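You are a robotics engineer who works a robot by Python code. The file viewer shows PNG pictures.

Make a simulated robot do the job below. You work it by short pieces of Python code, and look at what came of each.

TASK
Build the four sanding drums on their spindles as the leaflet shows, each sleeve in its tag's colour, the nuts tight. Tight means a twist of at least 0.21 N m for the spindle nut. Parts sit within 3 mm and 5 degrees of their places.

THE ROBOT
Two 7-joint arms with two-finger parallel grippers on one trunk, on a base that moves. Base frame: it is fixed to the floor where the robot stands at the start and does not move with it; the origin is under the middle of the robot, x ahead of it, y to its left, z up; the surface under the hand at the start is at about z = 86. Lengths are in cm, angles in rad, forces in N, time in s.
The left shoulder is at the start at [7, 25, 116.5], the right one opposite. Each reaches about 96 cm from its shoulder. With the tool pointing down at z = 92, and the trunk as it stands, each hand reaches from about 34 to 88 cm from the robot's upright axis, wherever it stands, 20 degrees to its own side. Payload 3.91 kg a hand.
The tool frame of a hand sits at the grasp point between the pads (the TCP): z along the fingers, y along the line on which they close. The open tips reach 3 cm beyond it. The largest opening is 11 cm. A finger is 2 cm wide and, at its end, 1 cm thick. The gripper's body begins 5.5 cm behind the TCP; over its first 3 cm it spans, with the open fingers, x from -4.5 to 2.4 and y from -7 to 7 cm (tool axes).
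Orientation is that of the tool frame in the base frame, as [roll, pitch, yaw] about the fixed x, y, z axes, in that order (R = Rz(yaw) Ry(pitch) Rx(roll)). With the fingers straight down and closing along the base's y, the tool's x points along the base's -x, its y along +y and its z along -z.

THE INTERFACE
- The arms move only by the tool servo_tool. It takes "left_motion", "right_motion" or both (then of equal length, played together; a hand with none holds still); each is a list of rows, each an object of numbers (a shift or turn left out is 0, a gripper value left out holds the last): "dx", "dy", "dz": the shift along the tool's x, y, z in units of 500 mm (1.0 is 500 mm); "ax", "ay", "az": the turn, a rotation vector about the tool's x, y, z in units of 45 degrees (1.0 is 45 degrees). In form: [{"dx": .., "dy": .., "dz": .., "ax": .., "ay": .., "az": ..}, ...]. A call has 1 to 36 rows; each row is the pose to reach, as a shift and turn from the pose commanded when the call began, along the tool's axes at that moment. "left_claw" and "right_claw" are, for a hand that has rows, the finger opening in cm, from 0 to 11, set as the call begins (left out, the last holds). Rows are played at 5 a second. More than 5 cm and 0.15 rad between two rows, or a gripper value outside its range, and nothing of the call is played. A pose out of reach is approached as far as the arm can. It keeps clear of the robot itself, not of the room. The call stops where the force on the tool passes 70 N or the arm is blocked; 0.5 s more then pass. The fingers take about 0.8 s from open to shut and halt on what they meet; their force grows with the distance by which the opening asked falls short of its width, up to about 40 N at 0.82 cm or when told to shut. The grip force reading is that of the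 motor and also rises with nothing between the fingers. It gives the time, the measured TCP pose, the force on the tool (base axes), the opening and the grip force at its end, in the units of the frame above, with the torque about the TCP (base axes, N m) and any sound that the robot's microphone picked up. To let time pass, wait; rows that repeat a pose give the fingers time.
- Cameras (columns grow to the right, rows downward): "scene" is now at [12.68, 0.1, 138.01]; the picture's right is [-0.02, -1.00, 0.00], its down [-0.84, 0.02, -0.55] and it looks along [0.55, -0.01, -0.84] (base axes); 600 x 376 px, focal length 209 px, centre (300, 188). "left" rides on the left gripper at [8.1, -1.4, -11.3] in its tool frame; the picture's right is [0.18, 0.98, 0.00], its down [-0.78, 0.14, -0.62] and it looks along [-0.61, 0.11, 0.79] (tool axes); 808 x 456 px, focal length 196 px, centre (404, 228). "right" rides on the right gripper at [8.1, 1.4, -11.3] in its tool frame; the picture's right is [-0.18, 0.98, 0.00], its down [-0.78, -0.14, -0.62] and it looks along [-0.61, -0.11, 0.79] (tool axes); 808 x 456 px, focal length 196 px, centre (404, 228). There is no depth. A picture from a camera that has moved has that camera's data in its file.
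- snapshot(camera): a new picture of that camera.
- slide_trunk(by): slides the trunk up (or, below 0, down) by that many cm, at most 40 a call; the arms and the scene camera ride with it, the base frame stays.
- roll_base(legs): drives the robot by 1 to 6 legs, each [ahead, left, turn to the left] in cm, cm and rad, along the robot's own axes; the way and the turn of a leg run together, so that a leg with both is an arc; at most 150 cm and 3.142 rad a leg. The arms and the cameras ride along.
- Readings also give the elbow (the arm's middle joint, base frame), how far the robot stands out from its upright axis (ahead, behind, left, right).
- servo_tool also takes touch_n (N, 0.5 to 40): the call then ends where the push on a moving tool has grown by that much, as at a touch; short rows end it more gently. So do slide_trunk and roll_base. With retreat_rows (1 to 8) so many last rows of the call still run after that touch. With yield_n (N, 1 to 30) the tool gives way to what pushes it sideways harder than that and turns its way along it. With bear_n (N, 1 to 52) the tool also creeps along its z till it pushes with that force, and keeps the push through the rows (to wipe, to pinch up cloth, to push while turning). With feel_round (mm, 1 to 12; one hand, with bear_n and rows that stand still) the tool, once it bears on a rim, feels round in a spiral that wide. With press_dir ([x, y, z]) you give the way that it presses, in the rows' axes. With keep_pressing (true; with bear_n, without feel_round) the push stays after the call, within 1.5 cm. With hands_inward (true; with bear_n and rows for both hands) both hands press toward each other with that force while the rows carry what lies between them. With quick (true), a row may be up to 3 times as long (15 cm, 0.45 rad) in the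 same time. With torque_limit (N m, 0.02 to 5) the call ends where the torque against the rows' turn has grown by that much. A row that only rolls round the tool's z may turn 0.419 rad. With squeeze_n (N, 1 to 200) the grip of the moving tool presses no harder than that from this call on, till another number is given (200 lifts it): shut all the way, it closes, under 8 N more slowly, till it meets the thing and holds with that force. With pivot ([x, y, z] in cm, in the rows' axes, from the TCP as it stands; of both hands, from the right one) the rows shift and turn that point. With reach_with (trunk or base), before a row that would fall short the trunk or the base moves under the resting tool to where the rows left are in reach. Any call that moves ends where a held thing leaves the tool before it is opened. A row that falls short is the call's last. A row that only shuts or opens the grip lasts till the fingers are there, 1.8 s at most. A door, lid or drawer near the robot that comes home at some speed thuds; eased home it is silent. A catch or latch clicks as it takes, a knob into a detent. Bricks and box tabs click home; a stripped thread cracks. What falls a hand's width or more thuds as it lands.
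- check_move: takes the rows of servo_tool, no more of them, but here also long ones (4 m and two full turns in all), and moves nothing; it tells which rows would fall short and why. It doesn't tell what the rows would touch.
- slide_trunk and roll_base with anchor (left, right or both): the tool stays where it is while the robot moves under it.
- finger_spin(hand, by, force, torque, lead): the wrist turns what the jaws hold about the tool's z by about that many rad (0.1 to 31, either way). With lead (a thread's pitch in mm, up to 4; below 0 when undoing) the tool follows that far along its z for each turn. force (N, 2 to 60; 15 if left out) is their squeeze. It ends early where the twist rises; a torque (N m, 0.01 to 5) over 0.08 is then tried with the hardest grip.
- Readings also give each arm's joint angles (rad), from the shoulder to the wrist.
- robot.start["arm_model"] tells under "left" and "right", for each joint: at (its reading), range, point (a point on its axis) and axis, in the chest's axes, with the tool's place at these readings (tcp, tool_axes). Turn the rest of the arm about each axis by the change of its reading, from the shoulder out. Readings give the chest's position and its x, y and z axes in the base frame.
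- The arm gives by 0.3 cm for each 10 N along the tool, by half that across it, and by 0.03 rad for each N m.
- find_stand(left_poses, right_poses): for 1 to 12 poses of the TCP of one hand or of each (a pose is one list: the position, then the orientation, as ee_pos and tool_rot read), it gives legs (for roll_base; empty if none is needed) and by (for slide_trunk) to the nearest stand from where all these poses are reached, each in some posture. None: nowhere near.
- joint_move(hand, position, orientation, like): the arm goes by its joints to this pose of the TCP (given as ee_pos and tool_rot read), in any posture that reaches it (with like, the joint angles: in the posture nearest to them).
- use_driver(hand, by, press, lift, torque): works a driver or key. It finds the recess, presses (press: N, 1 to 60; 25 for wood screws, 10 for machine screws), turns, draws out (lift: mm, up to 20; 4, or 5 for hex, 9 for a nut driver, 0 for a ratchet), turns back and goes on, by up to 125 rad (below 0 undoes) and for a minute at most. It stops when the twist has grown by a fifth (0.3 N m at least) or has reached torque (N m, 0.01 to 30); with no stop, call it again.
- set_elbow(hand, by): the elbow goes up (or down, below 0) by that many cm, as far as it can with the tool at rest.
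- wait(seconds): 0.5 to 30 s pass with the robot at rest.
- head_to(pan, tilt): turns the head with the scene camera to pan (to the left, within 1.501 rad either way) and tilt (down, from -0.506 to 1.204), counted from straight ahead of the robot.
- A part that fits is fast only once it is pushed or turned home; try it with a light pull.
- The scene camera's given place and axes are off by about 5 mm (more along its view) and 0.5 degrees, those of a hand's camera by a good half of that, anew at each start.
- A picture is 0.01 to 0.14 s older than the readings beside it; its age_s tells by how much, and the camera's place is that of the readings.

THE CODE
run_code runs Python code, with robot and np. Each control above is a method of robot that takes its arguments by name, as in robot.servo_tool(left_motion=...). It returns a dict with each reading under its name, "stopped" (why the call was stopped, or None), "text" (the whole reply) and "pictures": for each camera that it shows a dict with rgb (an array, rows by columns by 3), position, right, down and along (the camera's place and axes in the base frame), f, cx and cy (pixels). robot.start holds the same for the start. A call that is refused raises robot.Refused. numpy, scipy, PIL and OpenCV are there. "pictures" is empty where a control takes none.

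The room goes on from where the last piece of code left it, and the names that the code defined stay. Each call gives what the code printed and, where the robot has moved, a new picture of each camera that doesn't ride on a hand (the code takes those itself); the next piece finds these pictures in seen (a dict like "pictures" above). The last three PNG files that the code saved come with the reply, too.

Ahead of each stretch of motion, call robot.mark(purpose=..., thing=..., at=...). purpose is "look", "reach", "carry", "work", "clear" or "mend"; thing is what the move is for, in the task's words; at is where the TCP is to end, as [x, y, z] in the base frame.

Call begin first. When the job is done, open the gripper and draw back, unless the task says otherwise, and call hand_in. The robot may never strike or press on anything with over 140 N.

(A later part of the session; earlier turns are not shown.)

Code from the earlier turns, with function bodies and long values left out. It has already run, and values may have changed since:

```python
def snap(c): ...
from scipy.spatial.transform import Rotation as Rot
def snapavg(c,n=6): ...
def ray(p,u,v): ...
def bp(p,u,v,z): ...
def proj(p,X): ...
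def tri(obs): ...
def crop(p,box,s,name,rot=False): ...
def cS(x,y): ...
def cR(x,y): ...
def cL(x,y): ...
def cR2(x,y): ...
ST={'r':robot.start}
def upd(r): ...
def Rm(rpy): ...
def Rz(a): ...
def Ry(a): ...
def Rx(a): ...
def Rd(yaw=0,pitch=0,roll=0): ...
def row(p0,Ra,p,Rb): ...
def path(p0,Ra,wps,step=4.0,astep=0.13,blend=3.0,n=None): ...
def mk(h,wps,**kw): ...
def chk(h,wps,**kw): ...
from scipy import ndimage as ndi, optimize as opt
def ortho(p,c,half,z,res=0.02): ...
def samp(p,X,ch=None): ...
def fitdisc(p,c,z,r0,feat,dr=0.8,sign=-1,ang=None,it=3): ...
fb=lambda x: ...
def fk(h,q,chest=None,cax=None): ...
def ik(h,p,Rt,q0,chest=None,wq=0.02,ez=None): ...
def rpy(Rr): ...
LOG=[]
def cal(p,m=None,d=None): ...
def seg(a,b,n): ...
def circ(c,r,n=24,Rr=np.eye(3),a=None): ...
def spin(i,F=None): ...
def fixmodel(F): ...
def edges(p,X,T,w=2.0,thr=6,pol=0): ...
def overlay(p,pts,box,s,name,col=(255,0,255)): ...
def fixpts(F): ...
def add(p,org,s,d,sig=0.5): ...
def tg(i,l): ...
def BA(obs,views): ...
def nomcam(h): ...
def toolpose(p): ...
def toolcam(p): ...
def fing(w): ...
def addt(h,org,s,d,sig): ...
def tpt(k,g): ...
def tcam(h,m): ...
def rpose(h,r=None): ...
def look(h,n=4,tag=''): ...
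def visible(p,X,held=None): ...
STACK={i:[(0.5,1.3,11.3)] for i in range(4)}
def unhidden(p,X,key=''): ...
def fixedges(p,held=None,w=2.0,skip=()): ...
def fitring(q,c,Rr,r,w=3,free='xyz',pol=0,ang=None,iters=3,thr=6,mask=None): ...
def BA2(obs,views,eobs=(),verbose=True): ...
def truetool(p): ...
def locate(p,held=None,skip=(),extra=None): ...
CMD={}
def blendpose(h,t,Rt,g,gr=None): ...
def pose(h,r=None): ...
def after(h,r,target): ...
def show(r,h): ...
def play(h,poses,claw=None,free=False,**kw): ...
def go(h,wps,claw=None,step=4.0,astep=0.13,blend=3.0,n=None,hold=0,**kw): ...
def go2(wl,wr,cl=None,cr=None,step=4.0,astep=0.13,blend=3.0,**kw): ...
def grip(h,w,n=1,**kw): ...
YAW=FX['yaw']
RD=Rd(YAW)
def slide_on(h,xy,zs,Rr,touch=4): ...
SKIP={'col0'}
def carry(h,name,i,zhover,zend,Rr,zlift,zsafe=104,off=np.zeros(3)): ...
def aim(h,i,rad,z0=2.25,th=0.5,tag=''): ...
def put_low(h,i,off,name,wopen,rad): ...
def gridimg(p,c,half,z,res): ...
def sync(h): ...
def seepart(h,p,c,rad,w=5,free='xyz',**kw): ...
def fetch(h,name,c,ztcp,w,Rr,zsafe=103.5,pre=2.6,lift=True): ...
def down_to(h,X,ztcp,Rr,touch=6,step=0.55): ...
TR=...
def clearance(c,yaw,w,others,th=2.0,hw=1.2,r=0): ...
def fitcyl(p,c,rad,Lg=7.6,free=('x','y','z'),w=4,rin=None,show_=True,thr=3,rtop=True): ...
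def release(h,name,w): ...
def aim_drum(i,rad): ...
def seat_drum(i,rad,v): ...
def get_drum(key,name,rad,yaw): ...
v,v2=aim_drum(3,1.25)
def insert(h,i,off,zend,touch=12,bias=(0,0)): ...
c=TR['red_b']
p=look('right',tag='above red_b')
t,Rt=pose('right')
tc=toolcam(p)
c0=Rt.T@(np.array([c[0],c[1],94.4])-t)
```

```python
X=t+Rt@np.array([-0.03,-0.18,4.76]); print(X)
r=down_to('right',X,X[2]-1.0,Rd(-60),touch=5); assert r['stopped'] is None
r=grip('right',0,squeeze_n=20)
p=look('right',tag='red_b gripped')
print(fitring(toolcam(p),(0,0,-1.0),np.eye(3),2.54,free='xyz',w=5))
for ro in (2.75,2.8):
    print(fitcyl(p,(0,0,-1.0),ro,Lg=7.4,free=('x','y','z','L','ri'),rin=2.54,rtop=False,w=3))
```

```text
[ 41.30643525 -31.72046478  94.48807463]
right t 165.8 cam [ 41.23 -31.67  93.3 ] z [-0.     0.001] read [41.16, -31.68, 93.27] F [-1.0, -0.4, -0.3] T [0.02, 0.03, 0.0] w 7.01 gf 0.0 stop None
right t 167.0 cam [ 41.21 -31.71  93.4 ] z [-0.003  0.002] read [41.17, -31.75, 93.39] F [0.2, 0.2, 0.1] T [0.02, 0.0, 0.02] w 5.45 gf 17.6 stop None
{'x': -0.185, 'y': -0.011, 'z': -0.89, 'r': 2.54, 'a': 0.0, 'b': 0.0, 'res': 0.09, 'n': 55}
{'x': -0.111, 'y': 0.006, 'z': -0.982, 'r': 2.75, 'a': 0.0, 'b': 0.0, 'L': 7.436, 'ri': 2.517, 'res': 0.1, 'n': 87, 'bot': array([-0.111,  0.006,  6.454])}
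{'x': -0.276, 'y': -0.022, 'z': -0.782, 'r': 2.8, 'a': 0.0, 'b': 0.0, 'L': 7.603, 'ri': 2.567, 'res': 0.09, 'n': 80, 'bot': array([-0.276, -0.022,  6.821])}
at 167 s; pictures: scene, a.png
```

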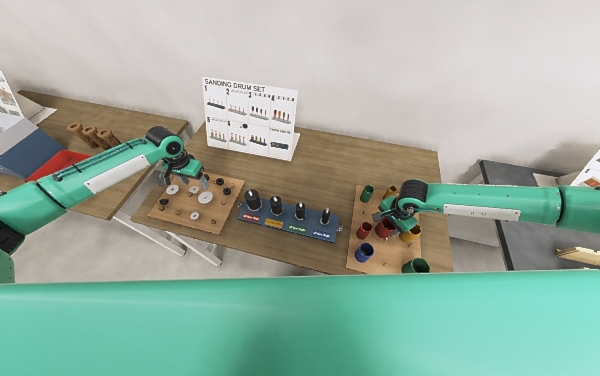

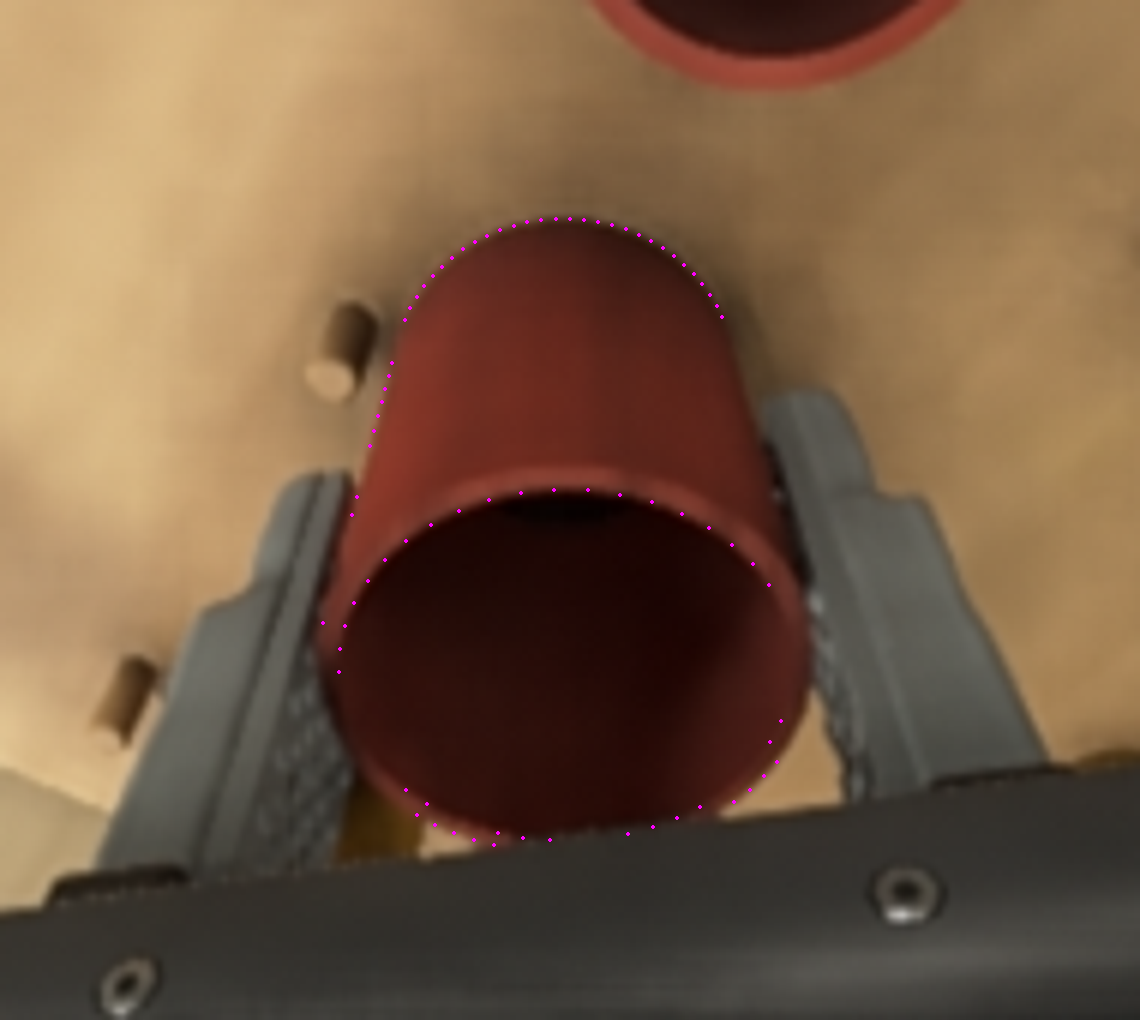

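```python
def aim_sleeve(i,ro):
    p=look('right',tag=f'sleeve over s{i}'); t,Rt=locate(p,(ro,-1.1,6.6),skip=SKIP|{f'tip{i}'})
    v0=fitring(toolcam(p),(0,0,-1.0),np.eye(3),ro-0.235,free='xyz',w=6); print(v0)
    v2=fitcyl(p,(v0['x'],v0['y'],v0['z']),ro,Lg=7.45,free=('x','y','z','a','b','ri'),rin=ro-0.235,rtop=False,w=3); print(v2)
    v=fitcyl(p,(v2['x'],v2['y'],v2['z']),ro,Lg=7.45,free=('x','y','z','ri'),rin=ro-0.235,rtop=False,w=2); print(v)
    bot=t+Rt@v['bot']; print('drum top - bottom',(spin(i)+[0,0,9.26]-bot).round(3))
    CMD['right']=(t,CMD['right'][1]); blendpose('right',t,Rt,1,0.4)
    return v,v2
r=carry('right','red sleeve onto the 50 mm drum',0,104.1,95.5,RD,104,zsafe=108.3,off=np.array([-0.12,0,0]))
v,v2=aim_sleeve(0,2.755)
pl=look('left'); crop(pl,(0,0,404,330),3,'c.png')
```

```text
right t 173.4 cam [ 52.02  16.43 103.88] z [-0.004 -0.001] read [52.0, 16.37, 103.85] F [0.3, -0.4, -0.5] T [0.01, 0.0, 0.02] w 5.45 gf 17.3 stop None
locate n 201 med 0.192 d [-0.0998 -0.0062 -0.0003  0.0015 -0.0024  0.0011] tcp [ 51.97  16.38 103.9 ] z [-0.0048 -0.0015 -1.    ]
{'x': 0.125, 'y': 0.132, 'z': -1.4, 'r': 2.52, 'a': 0.0, 'b': 0.0, 'res': 0.42, 'n': 62}
{'x': -0.051, 'y': 0.018, 'z': -1.056, 'r': 2.755, 'a': 0.0, 'b': -0.001, 'L': 7.45, 'ri': 2.498, 'res': 0.11, 'n': 66, 'bot': array([-0.056,  0.017,  6.394])}
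{'x': -0.07, 'y': 0.01, 'z': -1.01, 'r': 2.755, 'a': 0.0, 'b': 0.0, 'L': 7.45, 'ri': 2.502, 'res': 0.11, 'n': 93, 'bot': array([-0.07,  0.01,  6.44])}
drum top - bottom [ 0.401 -0.06  -0.903]
at 173 s; pictures: scene, a.png, c.png
```

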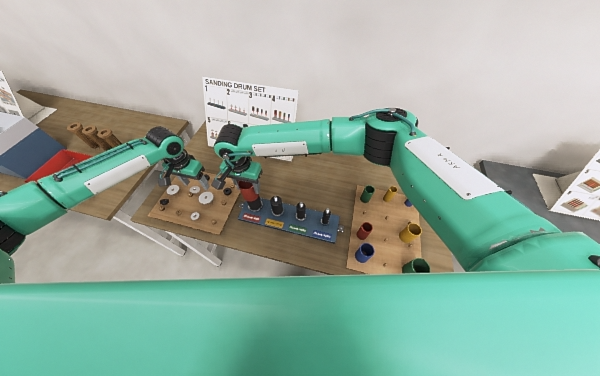

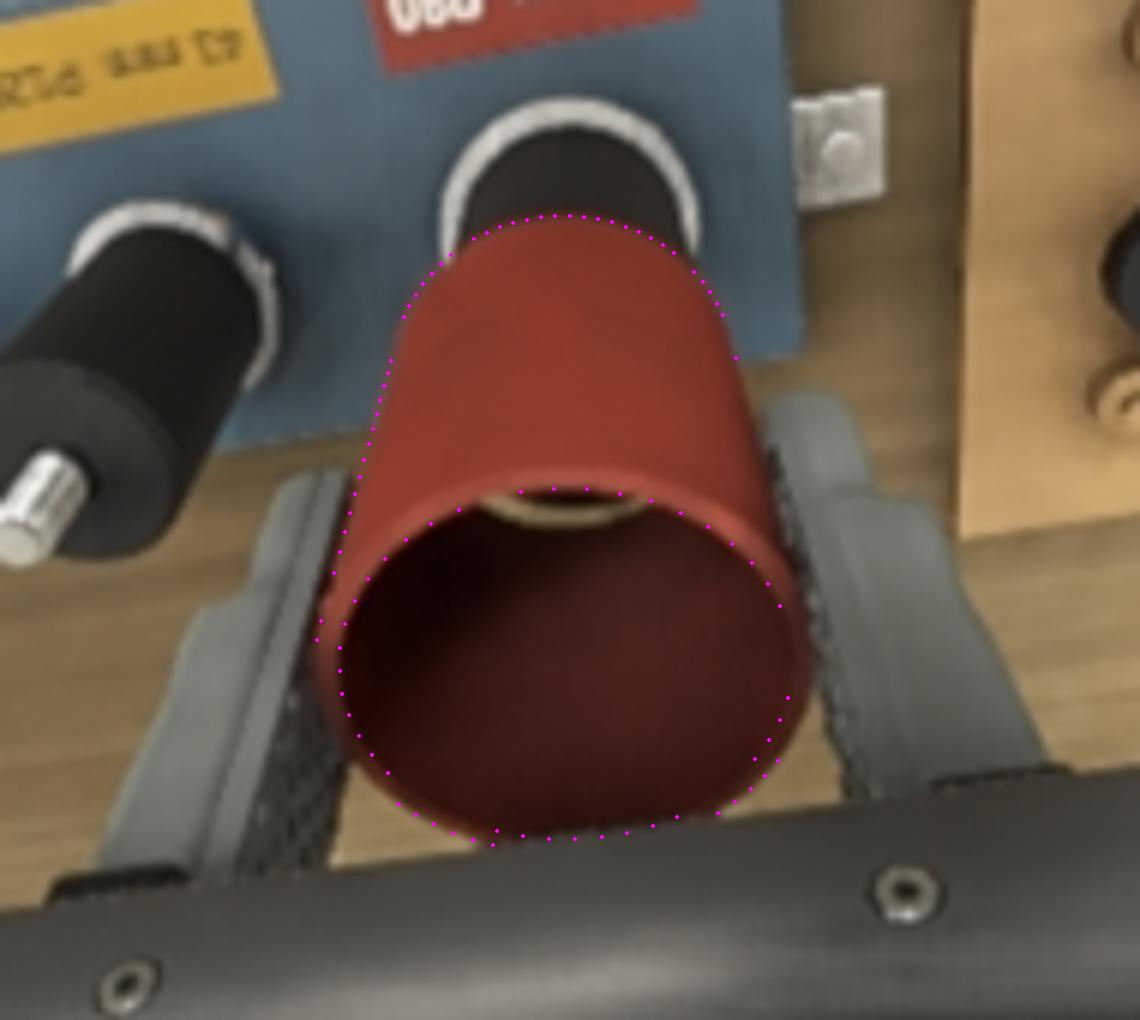

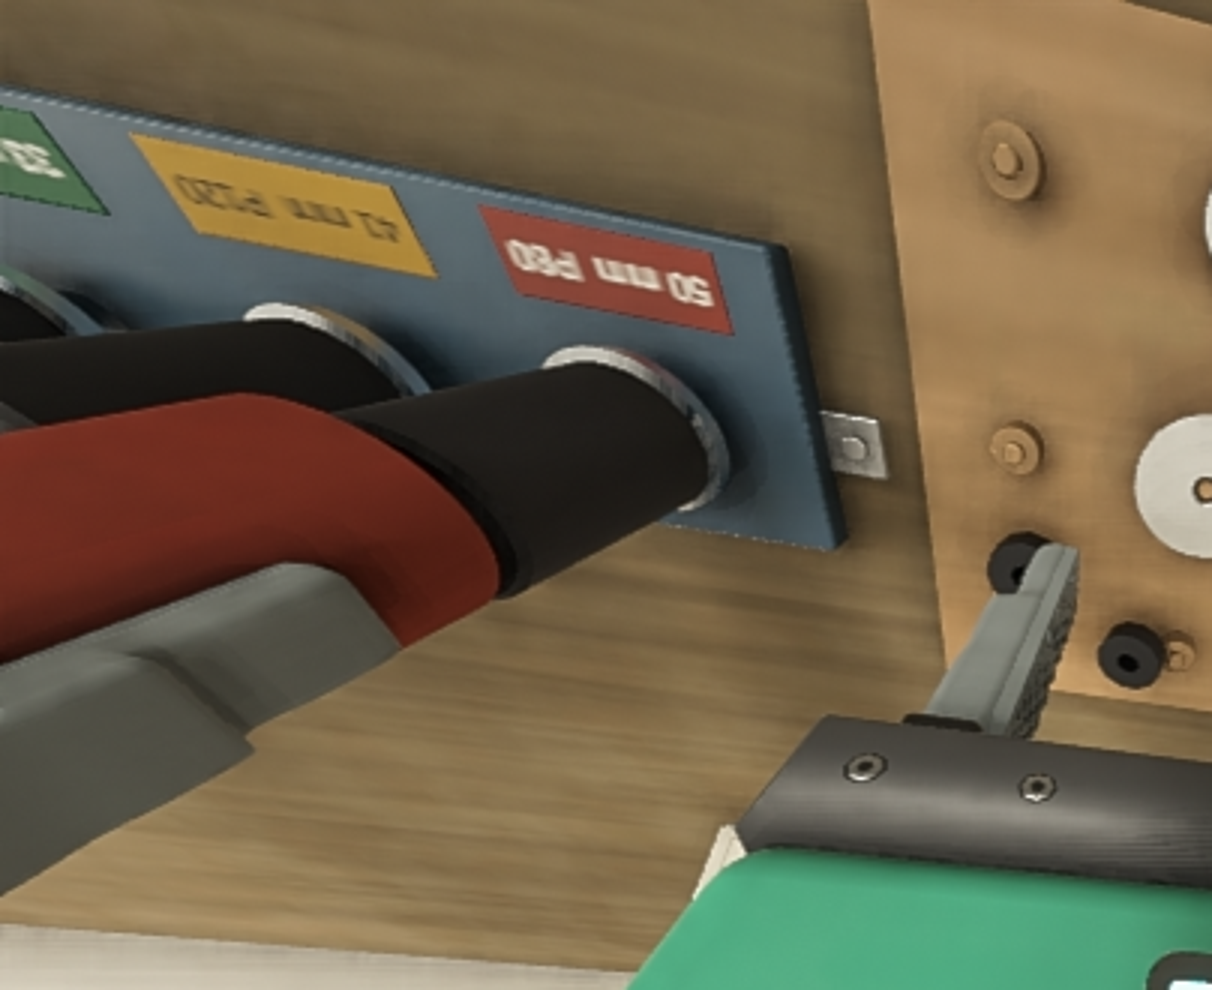

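```python
LOG.append(LOG[-2])
def seat_sleeve(i,ro,v,touch=12):
    r=insert('right',i,v['bot'],89.1+v['bot'][2],touch=touch)
    p=look('right',tag=f'sleeve on s{i}'); crop(p,(250,60,560,290),3,'b.png')
    t,Rt=locate(p,(ro,-1.1,6.6),skip=SKIP|{f'tip{i}'})
    v3=fitcyl(p,(v['x'],v['y'],v['z']),ro,Lg=7.45,free=('x','y','z','ri'),rin=ro-0.235,rtop=False,w=3); print(v3)
    b=(t+Rt@v3['bot']); print('bottom',b.round(2),spin(i).round(2))
    CMD['right']=(t-[0,0,0.03*r['right_contact_force'][2]],CMD['right'][1])
    return b[2]<89.25 and r['right_contact_force'][2]>1.5
v['bot'][0]=-0.09
ok=seat_sleeve(0,2.755,v); print(ok)
pl=look('left'); crop(pl,(0,0,404,330),3,'c.png')
```

```text
right t 175.4 cam [ 52.53  16.3  102.72] z [-0.002  0.001] read [52.48, 16.26, 102.75] F [-0.7, 0.0, -0.9] T [0.04, 0.01, 0.0] w 5.45 gf 18.1 stop stopped in row 7 (right hand): the force on the tool changed by as much as was asked; the commanded pose now lies on the row's line, as far along as the tool got
    ["stopped in row 7 (right hand): the force on the tool changed by as much as was asked; the commanded pose now lies on the row's line, as far along as the tool got"]
locate n 198 med 0.2 d [-0.1034  0.011  -0.1004 -0.0005 -0.0006 -0.001 ] tcp [ 52.48  16.26 102.78] z [-0.0024  0.0005 -1.    ]
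{'x': -0.01, 'y': 0.027, 'z': -1.078, 'r': 2.755, 'a': 0.0, 'b': 0.0, 'L': 7.45, 'ri': 2.455, 'res': 0.22, 'n': 93, 'bot': array([-0.01 ,  0.027,  6.372])}
bottom [52.48 16.29 96.4 ] [52.41 16.3  87.29]
False
at 175 s; pictures: scene, b.png, a.png, c.png
```

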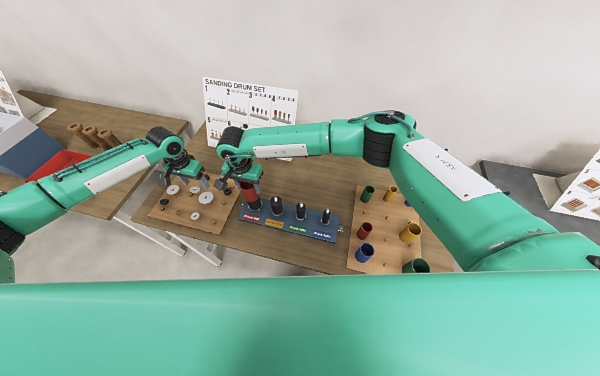

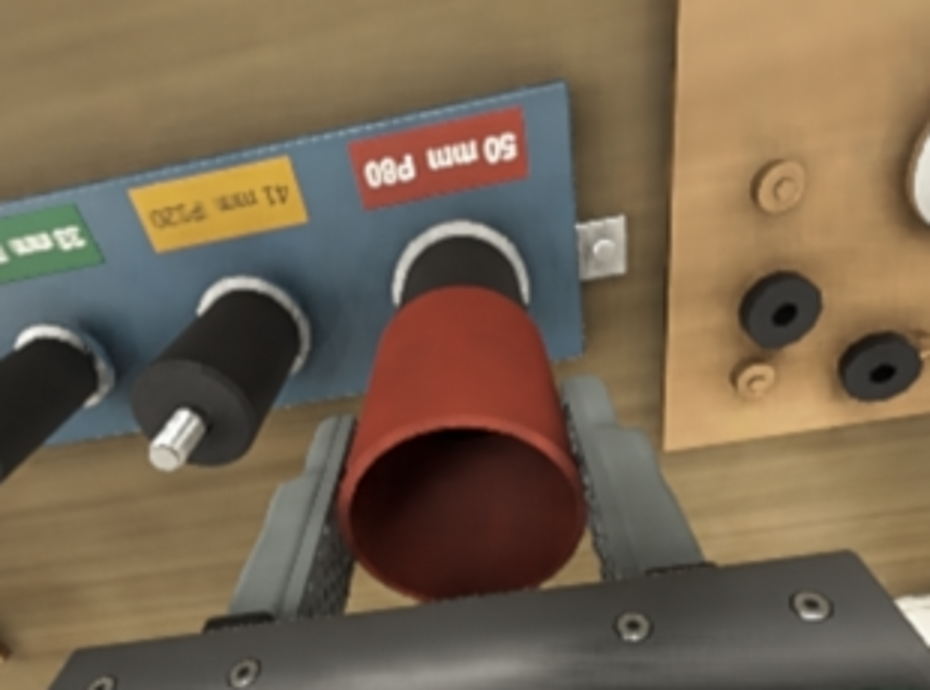

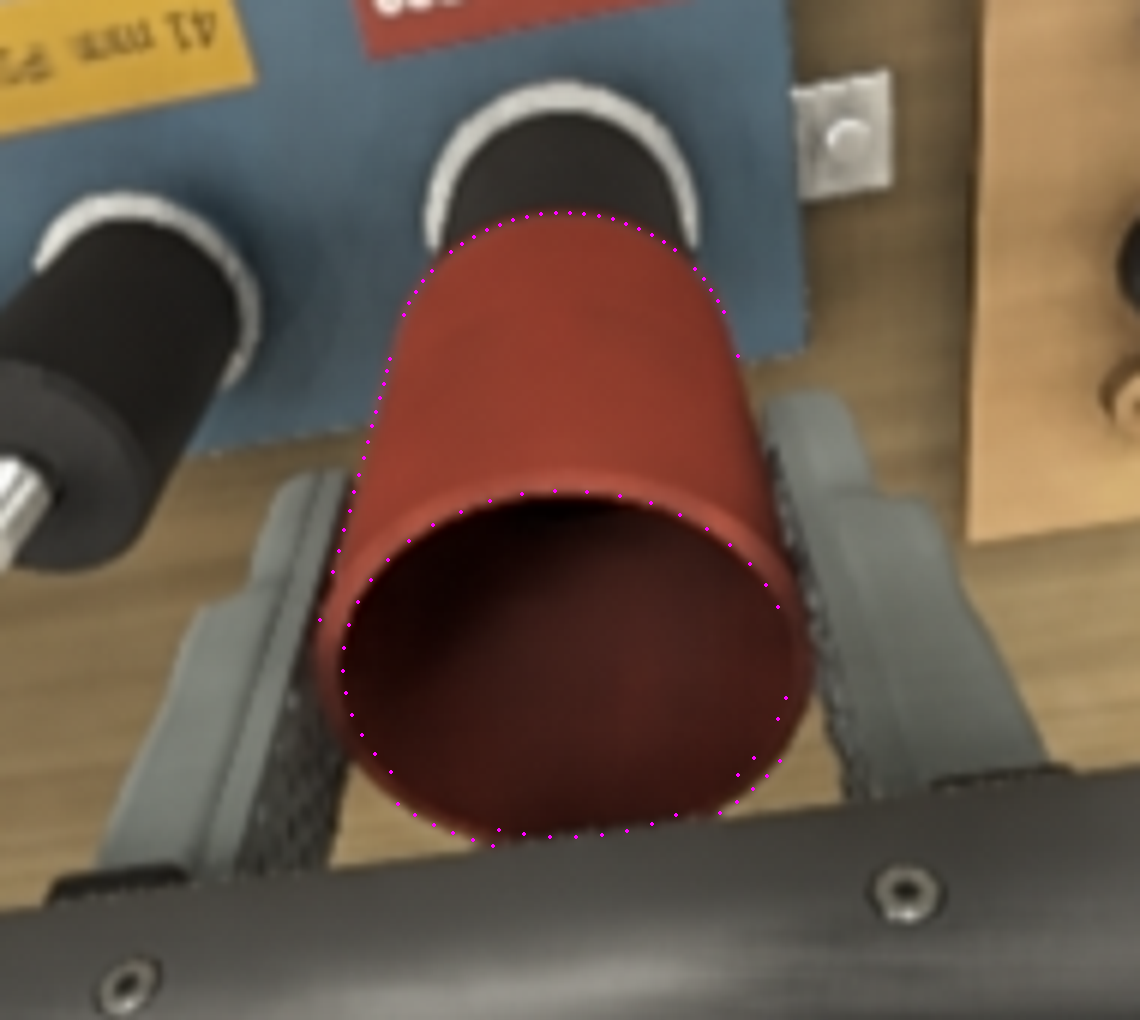

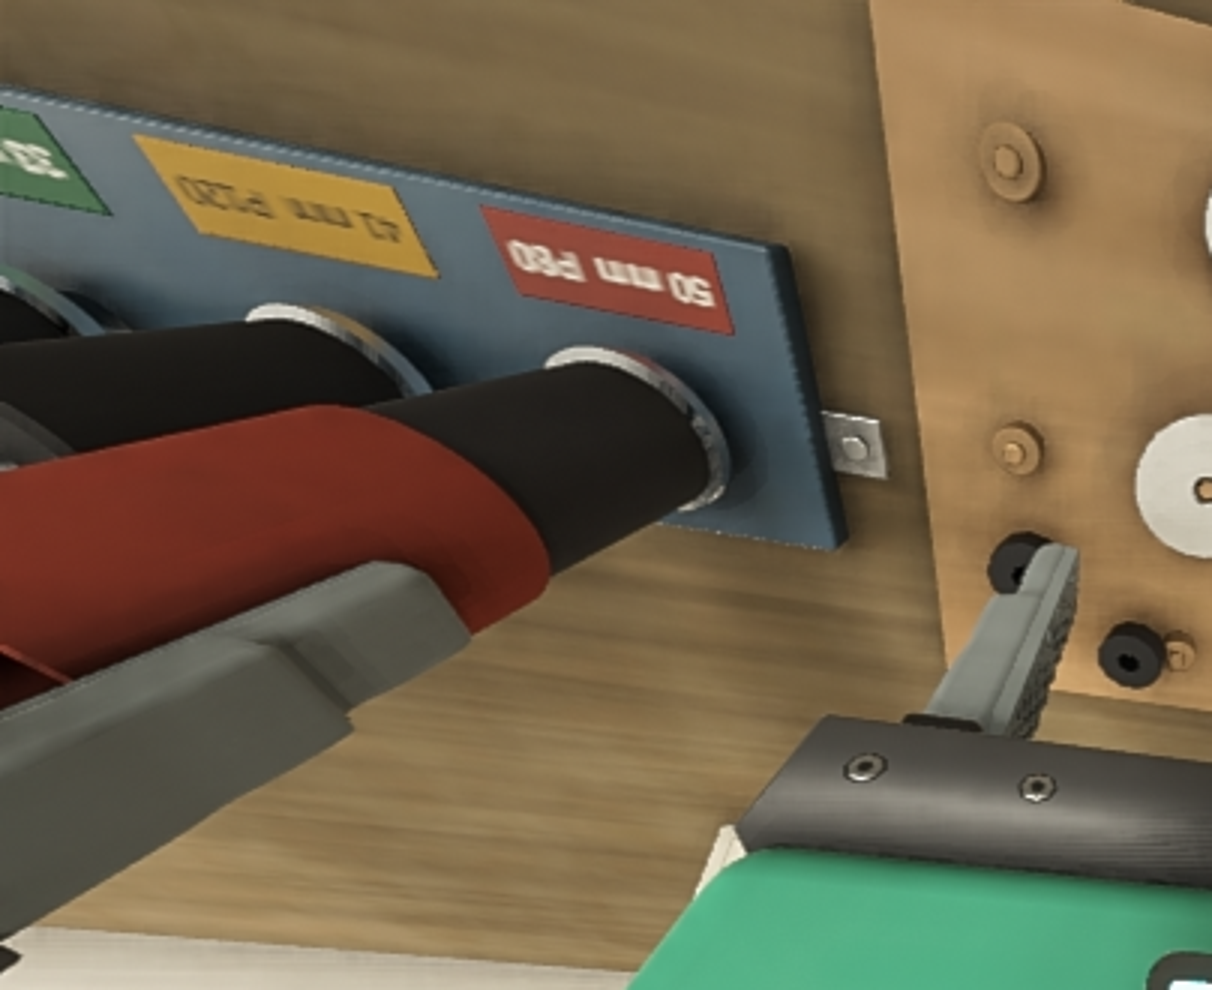

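```python
p=LOG[-2]; pl=LOG[-1]
v2=fitcyl(p,(-0.1,0,-1.0),2.755,Lg=7.45,free=('x','y','z','a','b','ri'),rin=2.51,rtop=False,w=3); print(v2)
t,Rt=truetool(p); print('bottom',(t+Rt@v2['bot']).round(3),'top',(t+Rt@np.array([v2['x'],v2['y'],v2['z']])).round(3),spin(0).round(3))
tl,Rl=locate(pl,None,skip=SKIP|{'tip0','tip1','tip2','tip3','back'})
ql=cal(pl,d=pl['d']); qr=cal(p,d=p['d'])
def sil(q,c,r,z0,z1,n=14):
    o=np.array(q['position'])[:2]-c[:2]; a0=np.arctan2(o[1],o[0]); da=np.arccos(r/np.linalg.norm(o)); out=[]
    for s in (-1,1):
        e=np.array([c[0]+r*np.cos(a0+s*da),c[1]+r*np.sin(a0+s*da)]); out.append(seg((*e,z0),(*e,z1),n))
    return out,a0,da
def fitvert(qs,c,r,z0,z1,w=3,arc=None,free='xy'):
    "upright cylinder from its side outlines in several views; arc: z of the near bottom rim"
    v=dict(x=c[0],y=c[1],r=r,z=arc or 0)
    def mod(q,x):
        d=dict(v); d.update(zip(free,x)); cc=np.array([d['x'],d['y']]); l,a0,da=sil(q,cc,d['r'],z0,z1)
        if arc: l.append(circ((*cc,d['z']),d['r'],0,np.eye(3),a0+np.linspace(-da,da,24)*0.9))
        return np.vstack([a for a,b in l]),np.vstack([b for a,b in l])
    x=np.array([v[k] for k in free],float)
    for it in range(3):
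        E=[edges(q,*mod(q,x),w=max(1.3,w*0.6**it),thr=3) for q in qs]
        s=opt.least_squares(lambda x:np.concatenate([(((proj(q,mod(q,x)[0])-uv)*n).sum(1))[ok] for q,(uv,n,ok) in zip(qs,E)]),x,loss='cauchy',f_scale=0.3); x=s.x
    print('vert',dict(zip(free,x.round(3))),'res',np.median(np.abs(s.fun)).round(2),len(s.fun)); return x,[mod(q,x)[0] for q in qs]
x,P_=fitvert([ql],spin(0),2.5,90,95,free='xy')
x2,P2=fitvert([ql],t+Rt@v2['bot'],2.755,96.5,98,arc=96.35,free='xyz')
overlay(ql,P_+P2,(0,60,300,260),5,'c.png')
```

```text
{'x': -0.14, 'y': 0.004, 'z': -0.981, 'r': 2.755, 'a': -0.001, 'b': 0.018, 'L': 7.45, 'ri': 2.521, 'res': 0.1, 'n': 87, 'bot': array([-0.01 ,  0.012,  6.467])}
bottom [52.48  16.275 96.31 ] top [ 52.621  16.228 103.758] [52.413 16.298 87.294]
locate n 92 med 0.284 d [-0.0543 -0.0696  0.115  -0.0012  0.0003 -0.0001] tcp [56.61 36.57 99.75] z [-0.     -0.0018 -1.    ]
vert {'x': np.float64(52.483), 'y': np.float64(16.058)} res 0.09 28
vert {'x': np.float64(52.491), 'y': np.float64(16.227), 'z': np.float64(96.236)} res 0.1 51
at 175 s; pictures: a.png, c.png
```

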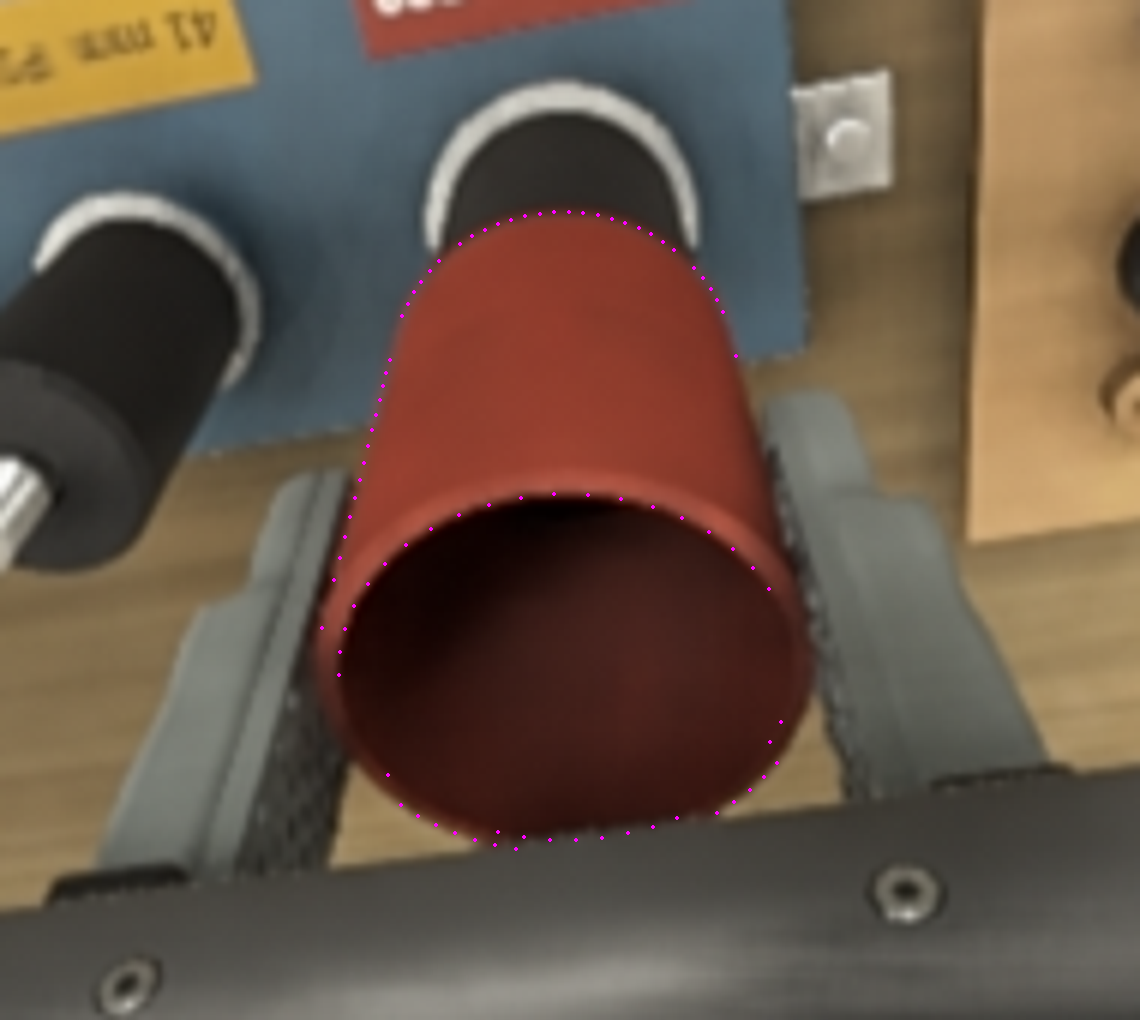

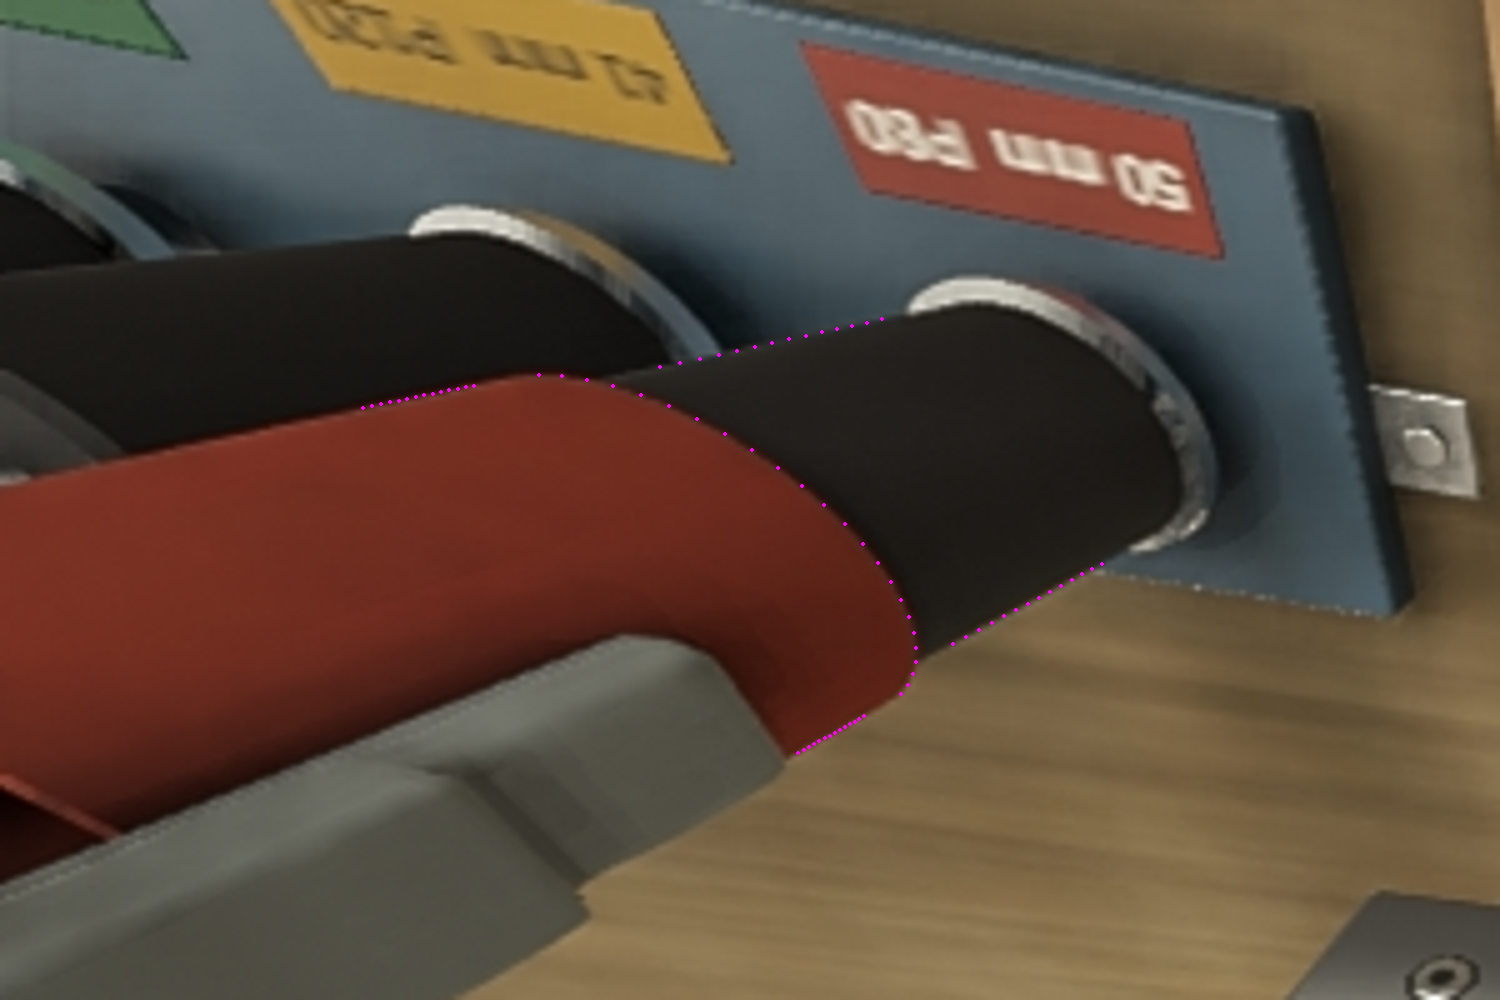

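```python
def insert2(h,pic,v,xy,zbot_end,touch=12,over=0.3,first=(0.2,0.4,0.6,0.85,1.15,1.5)):
    "set the held part's axis upright through xy and lower its bottom to zbot_end"
    t,Rt=truetool(pic); Q=Rot.from_rotvec([v['a'],v['b'],0]).as_matrix()
    ax=Rt@Q[:,2]; w=np.cross(ax,[0,0,-1.]); D=Rot.from_rotvec(w).as_matrix()
    Ract=D@Rt; Rc=D@CMD[h][1]; o=Ract@v['bot']; tgt=np.array([xy[0],xy[1],0])-o
    z=pose(h)[0][2]; zend=zbot_end-o[2]
    zs=[z-a for a in first if z-a>zend+1.0]+list(np.arange(z-first[-1]-0.5,zend+1.0,-0.5))+[a for a in [zend+0.7,zend+0.4,zend+0.2,zend,zend-over/2,zend-over] if a<z]
    print('turn',w.round(4),'shift',(tgt-pose(h)[0])[:2].round(3),'zend',round(zend,2))
    return slide_on(h,tgt,zs,Rc,touch=touch)
def check_sleeve(i,ro,v):
    p=look('right',tag=f'sleeve on s{i}'); crop(p,(250,60,560,290),3,'b.png')
    t,Rt=locate(p,(ro,-1.1,6.6),skip=SKIP|{f'tip{i}'})
    v3=fitcyl(p,(v['x'],v['y'],v['z']),ro,Lg=7.45,free=('x','y','z','a','b','ri'),rin=ro-0.235,rtop=False,w=3); print(v3)
    b=(t+Rt@v3['bot']); print('bottom',b.round(2),spin(i).round(2))
    F=np.array(ST['r']['right_contact_force']); F=F*(np.abs(F)>1.5)
    CMD['right']=(t-F*[0.015,0.015,0.03],CMD['right'][1]); blendpose('right',CMD['right'][0],Rt,0,0.4)
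    return p,v3,b
CMD['right']=(t,CMD['right'][1]); blendpose('right',t,Rt,1,0.4)
r=insert2('right',p,v2,(52.44,16.29),89.05,touch=15,first=(0.0,0.15,0.3,0.5,0.8,1.15,1.5))
p,v3,b=check_sleeve(0,2.755,v2)
pl=look('left'); crop(pl,(0,0,404,330),3,'c.png')
```

```text
turn [-0.0063 -0.0194 -0.    ] shift [-0.166  0.056] zend 95.52
right t 180.1 cam [52.33 16.28 95.45] z [ 0.019 -0.01 ] read [52.28, 16.3, 95.5] F [0.2, -0.9, 6.7] T [0.02, 0.08, 0.0] w 5.45 gf 17.6 stop None
locate n 178 med 0.196 d [ 0.0784 -0.0306 -0.083  -0.0012 -0.0011  0.0013] tcp [52.35 16.34 95.46] z [ 0.0203 -0.0102 -0.9997]
{'x': -0.133, 'y': -0.005, 'z': -0.98, 'r': 2.755, 'a': 0.001, 'b': 0.008, 'L': 7.45, 'ri': 2.52, 'res': 0.14, 'n': 86, 'bot': array([-0.076, -0.015,  6.47 ])}
bottom [52.55 16.24 89.  ] [52.41 16.3  87.29]
at 180 s; pictures: scene, b.png, a.png, c.png
```

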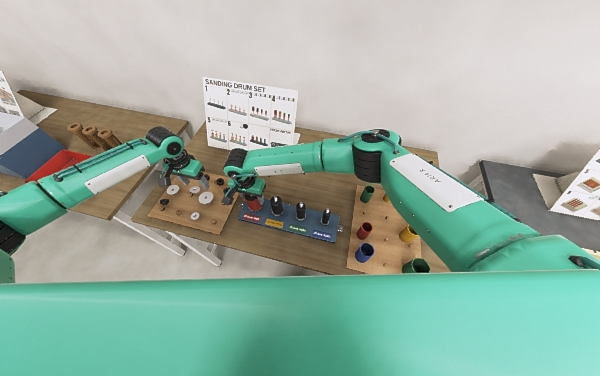

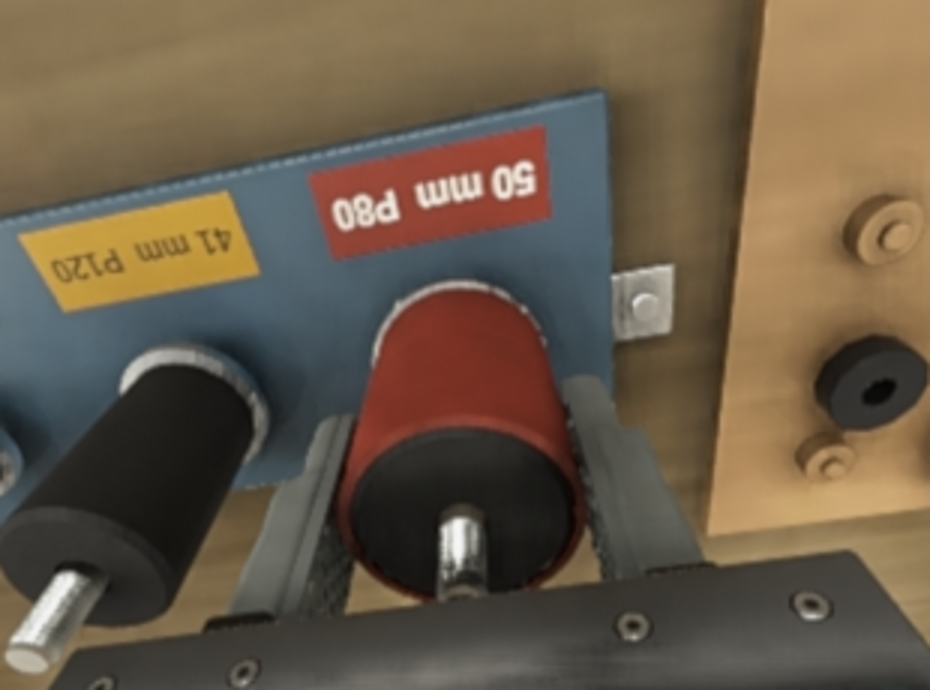

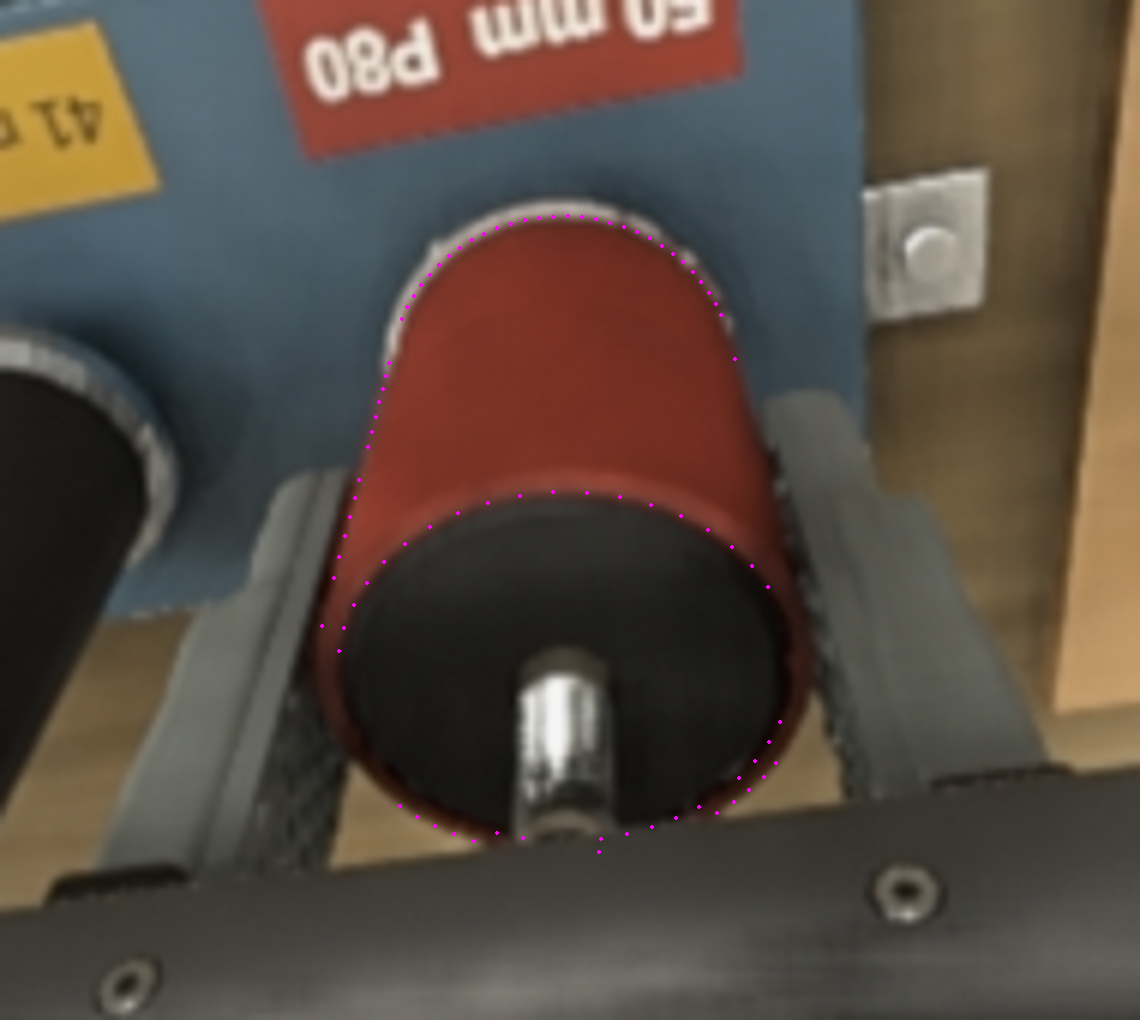

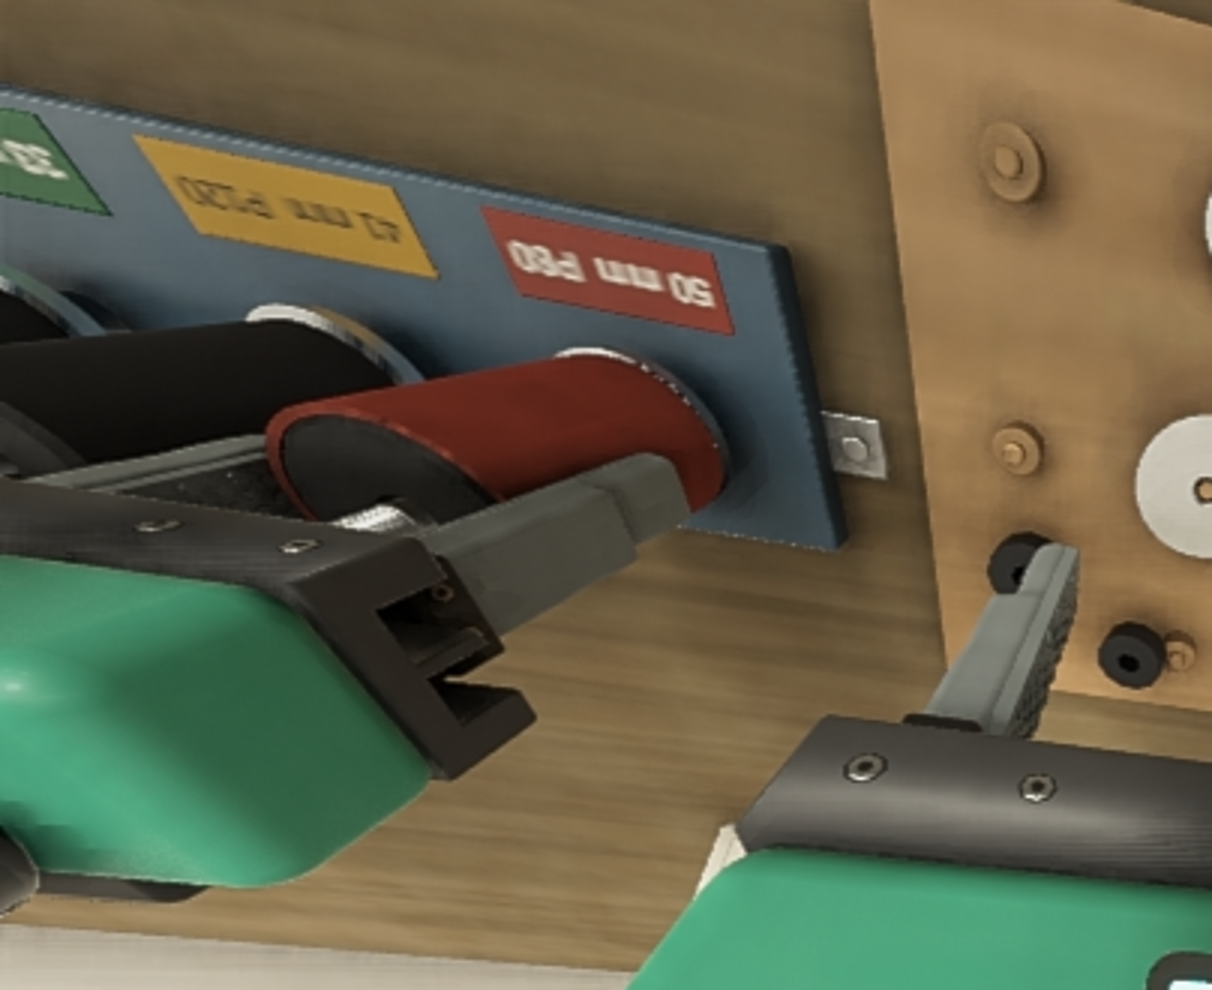

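```python
def drumxy(p,i,rad):
    q=cal(p,d=p['d']); v=fitring(q,spin(i)+[0,0,9.02],np.eye(3),rad,free='xy',w=2,thr=3); x,_=fitvert([q],spin(i),rad,90.5,95.5,free='xy',arc=None)
    print('drum',i,'ring',v,'spindle',spin(i).round(3)); return np.array([v['x'],v['y']])
DXY={1:drumxy(p,1,2.05)}
def get_sleeve(key,name,ro,yaw):
    c=TR[key]; Rr=Rd(yaw)
    r=fetch('right',name,c,93.4,2*ro+1.4,Rr,pre=5.9)
    p=look('right',tag='above '+key); X=seepart('right',p,(c[0],c[1],94.4),ro-0.235,thr=5,w=4)
    assert np.hypot(X[0]-c[0],X[1]-c[1])<0.6 and abs(X[2]-94.4)<0.7
    r=down_to('right',X,X[2]-1.0,Rr,touch=5); assert r['stopped'] is None
    r=grip('right',0); assert abs(r['right_grip_width']-2*ro)<0.3
    p=look('right',tag='gripped '+key)
    v0=fitring(toolcam(p),(0,0,-1.0),np.eye(3),ro-0.235,free='xyz',w=5)
    v=fitcyl(p,(v0['x'],v0['y'],v0['z']),ro,Lg=7.45,free=('x','y','z','ri'),rin=ro-0.235,rtop=False,w=3); print(v); return v
def aim_sleeve(i,ro,v0):
    p=look('right',tag=f'sleeve over s{i}'); t,Rt=locate(p,(ro,-1.1,6.6),skip=SKIP|{f'tip{i}'})
    v2=fitcyl(p,(v0['x'],v0['y'],v0['z']),ro,Lg=7.45,free=('x','y','z','a','b','ri'),rin=ro-0.235,rtop=False,w=2); print(v2)
    v=fitcyl(p,(v0['x'],v0['y'],v0['z']),ro,Lg=7.45,free=('x','y','z','ri'),rin=ro-0.235,rtop=False,w=2); print(v)
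    bot=t+Rt@v['bot']; print('spindle at drum top - bottom',(spin(i)+[0,0,9.26]-bot).round(3))
    CMD['right']=(t,CMD['right'][1]); blendpose('right',t,Rt,1,0.4)
    return p,v,v2
r=release('right','red sleeve',6.7); STACK[0].append((2.76,1.7,9.3))
v0=get_sleeve('yellow_b','yellow sleeve 41 mm',2.305,YAW)
r=carry('right','yellow sleeve onto the 41 mm drum',1,97.25+v0['bot'][2],95.5,RD,104,zsafe=108.3,off=v0['bot']*[1,1,0])
p,v,v2=aim_sleeve(1,2.305,v0)
```

```text
vert {'x': np.float64(50.017), 'y': np.float64(7.332)} res 0.0 28
drum 1 ring {'x': 49.977, 'y': 7.403, 'z': 96.314, 'r': 2.05, 'a': 0.0, 'b': 0.0, 'res': 0.1, 'n': 65} spindle [49.93   7.442 87.294]
right t 181.2 cam [52.34 16.35 95.48] z [ 0.02  -0.011] read [52.31, 16.32, 95.48] F [-0.1, 0.2, 0.2] T [-0.01, 0.03, -0.05] w 6.65 gf 0.2 stop None
  !! off by [-0.01  0.18 -0.51]
right t 187.1 cam [ 39.09 -39.34  98.79] z [-0.     0.002] read [39.0, -39.38, 98.82] F [0.8, -0.2, -0.3] T [0.01, 0.01, 0.02] w 5.97 gf 0.0 stop None
seen {'x': -0.052, 'y': -0.249, 'z': 4.614, 'r': 2.07, 'a': 0.0, 'b': 0.0, 'res': 0.06, 'n': 69} -> [ 39.08 -39.73  94.56]
right t 190.0 cam [ 39.14 -39.8   93.27] z [0.    0.002] read [39.01, -39.88, 93.27] F [0.0, 0.0, 0.8] T [0.0, 0.01, -0.04] w 5.97 gf 0.0 stop None
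right t 190.9 cam [ 39.18 -39.72  93.38] z [-0.003  0.005] read [39.19, -39.78, 93.43] F [0.3, 0.2, 0.7] T [0.0, -0.02, 0.02] w 4.53 gf 20.1 stop None
{'x': 0.244, 'y': 0.049, 'z': -1.297, 'r': 2.305, 'a': 0.0, 'b': 0.0, 'L': 7.45, 'ri': 2.119, 'res': 0.2, 'n': 76, 'bot': array([0.244, 0.049, 6.153])}
right t 196.4 cam [ 50.07   7.19 103.43] z [0.005 0.001] read [50.02, 7.13, 103.46] F [0.1, -0.1, -0.3] T [0.01, 0.01, -0.03] w 4.55 gf 19.3 stop None
locate n 207 med 0.20400000000000001 d [-0.0675  0.0461 -0.0709  0.0015 -0.0006 -0.0012] tcp [ 50.06   7.19 103.47] z [ 0.0029  0.0001 -1.    ]
{'x': 0.252, 'y': 0.059, 'z': -1.307, 'r': 2.305, 'a': 0.001, 'b': 0.004, 'L': 7.45, 'ri': 2.12, 'res': 0.12, 'n': 78, 'bot': array([0.28 , 0.049, 6.143])}
{'x': 0.29, 'y': 0.063, 'z': -1.352, 'r': 2.305, 'a': 0.0, 'b': 0.0, 'L': 7.45, 'ri': 2.104, 'res': 0.11, 'n': 82, 'bot': array([0.29 , 0.063, 6.098])}
spindle at drum top - bottom [ 0.119  0.11  -0.813]
at 196 s; pictures: scene, a.png
```

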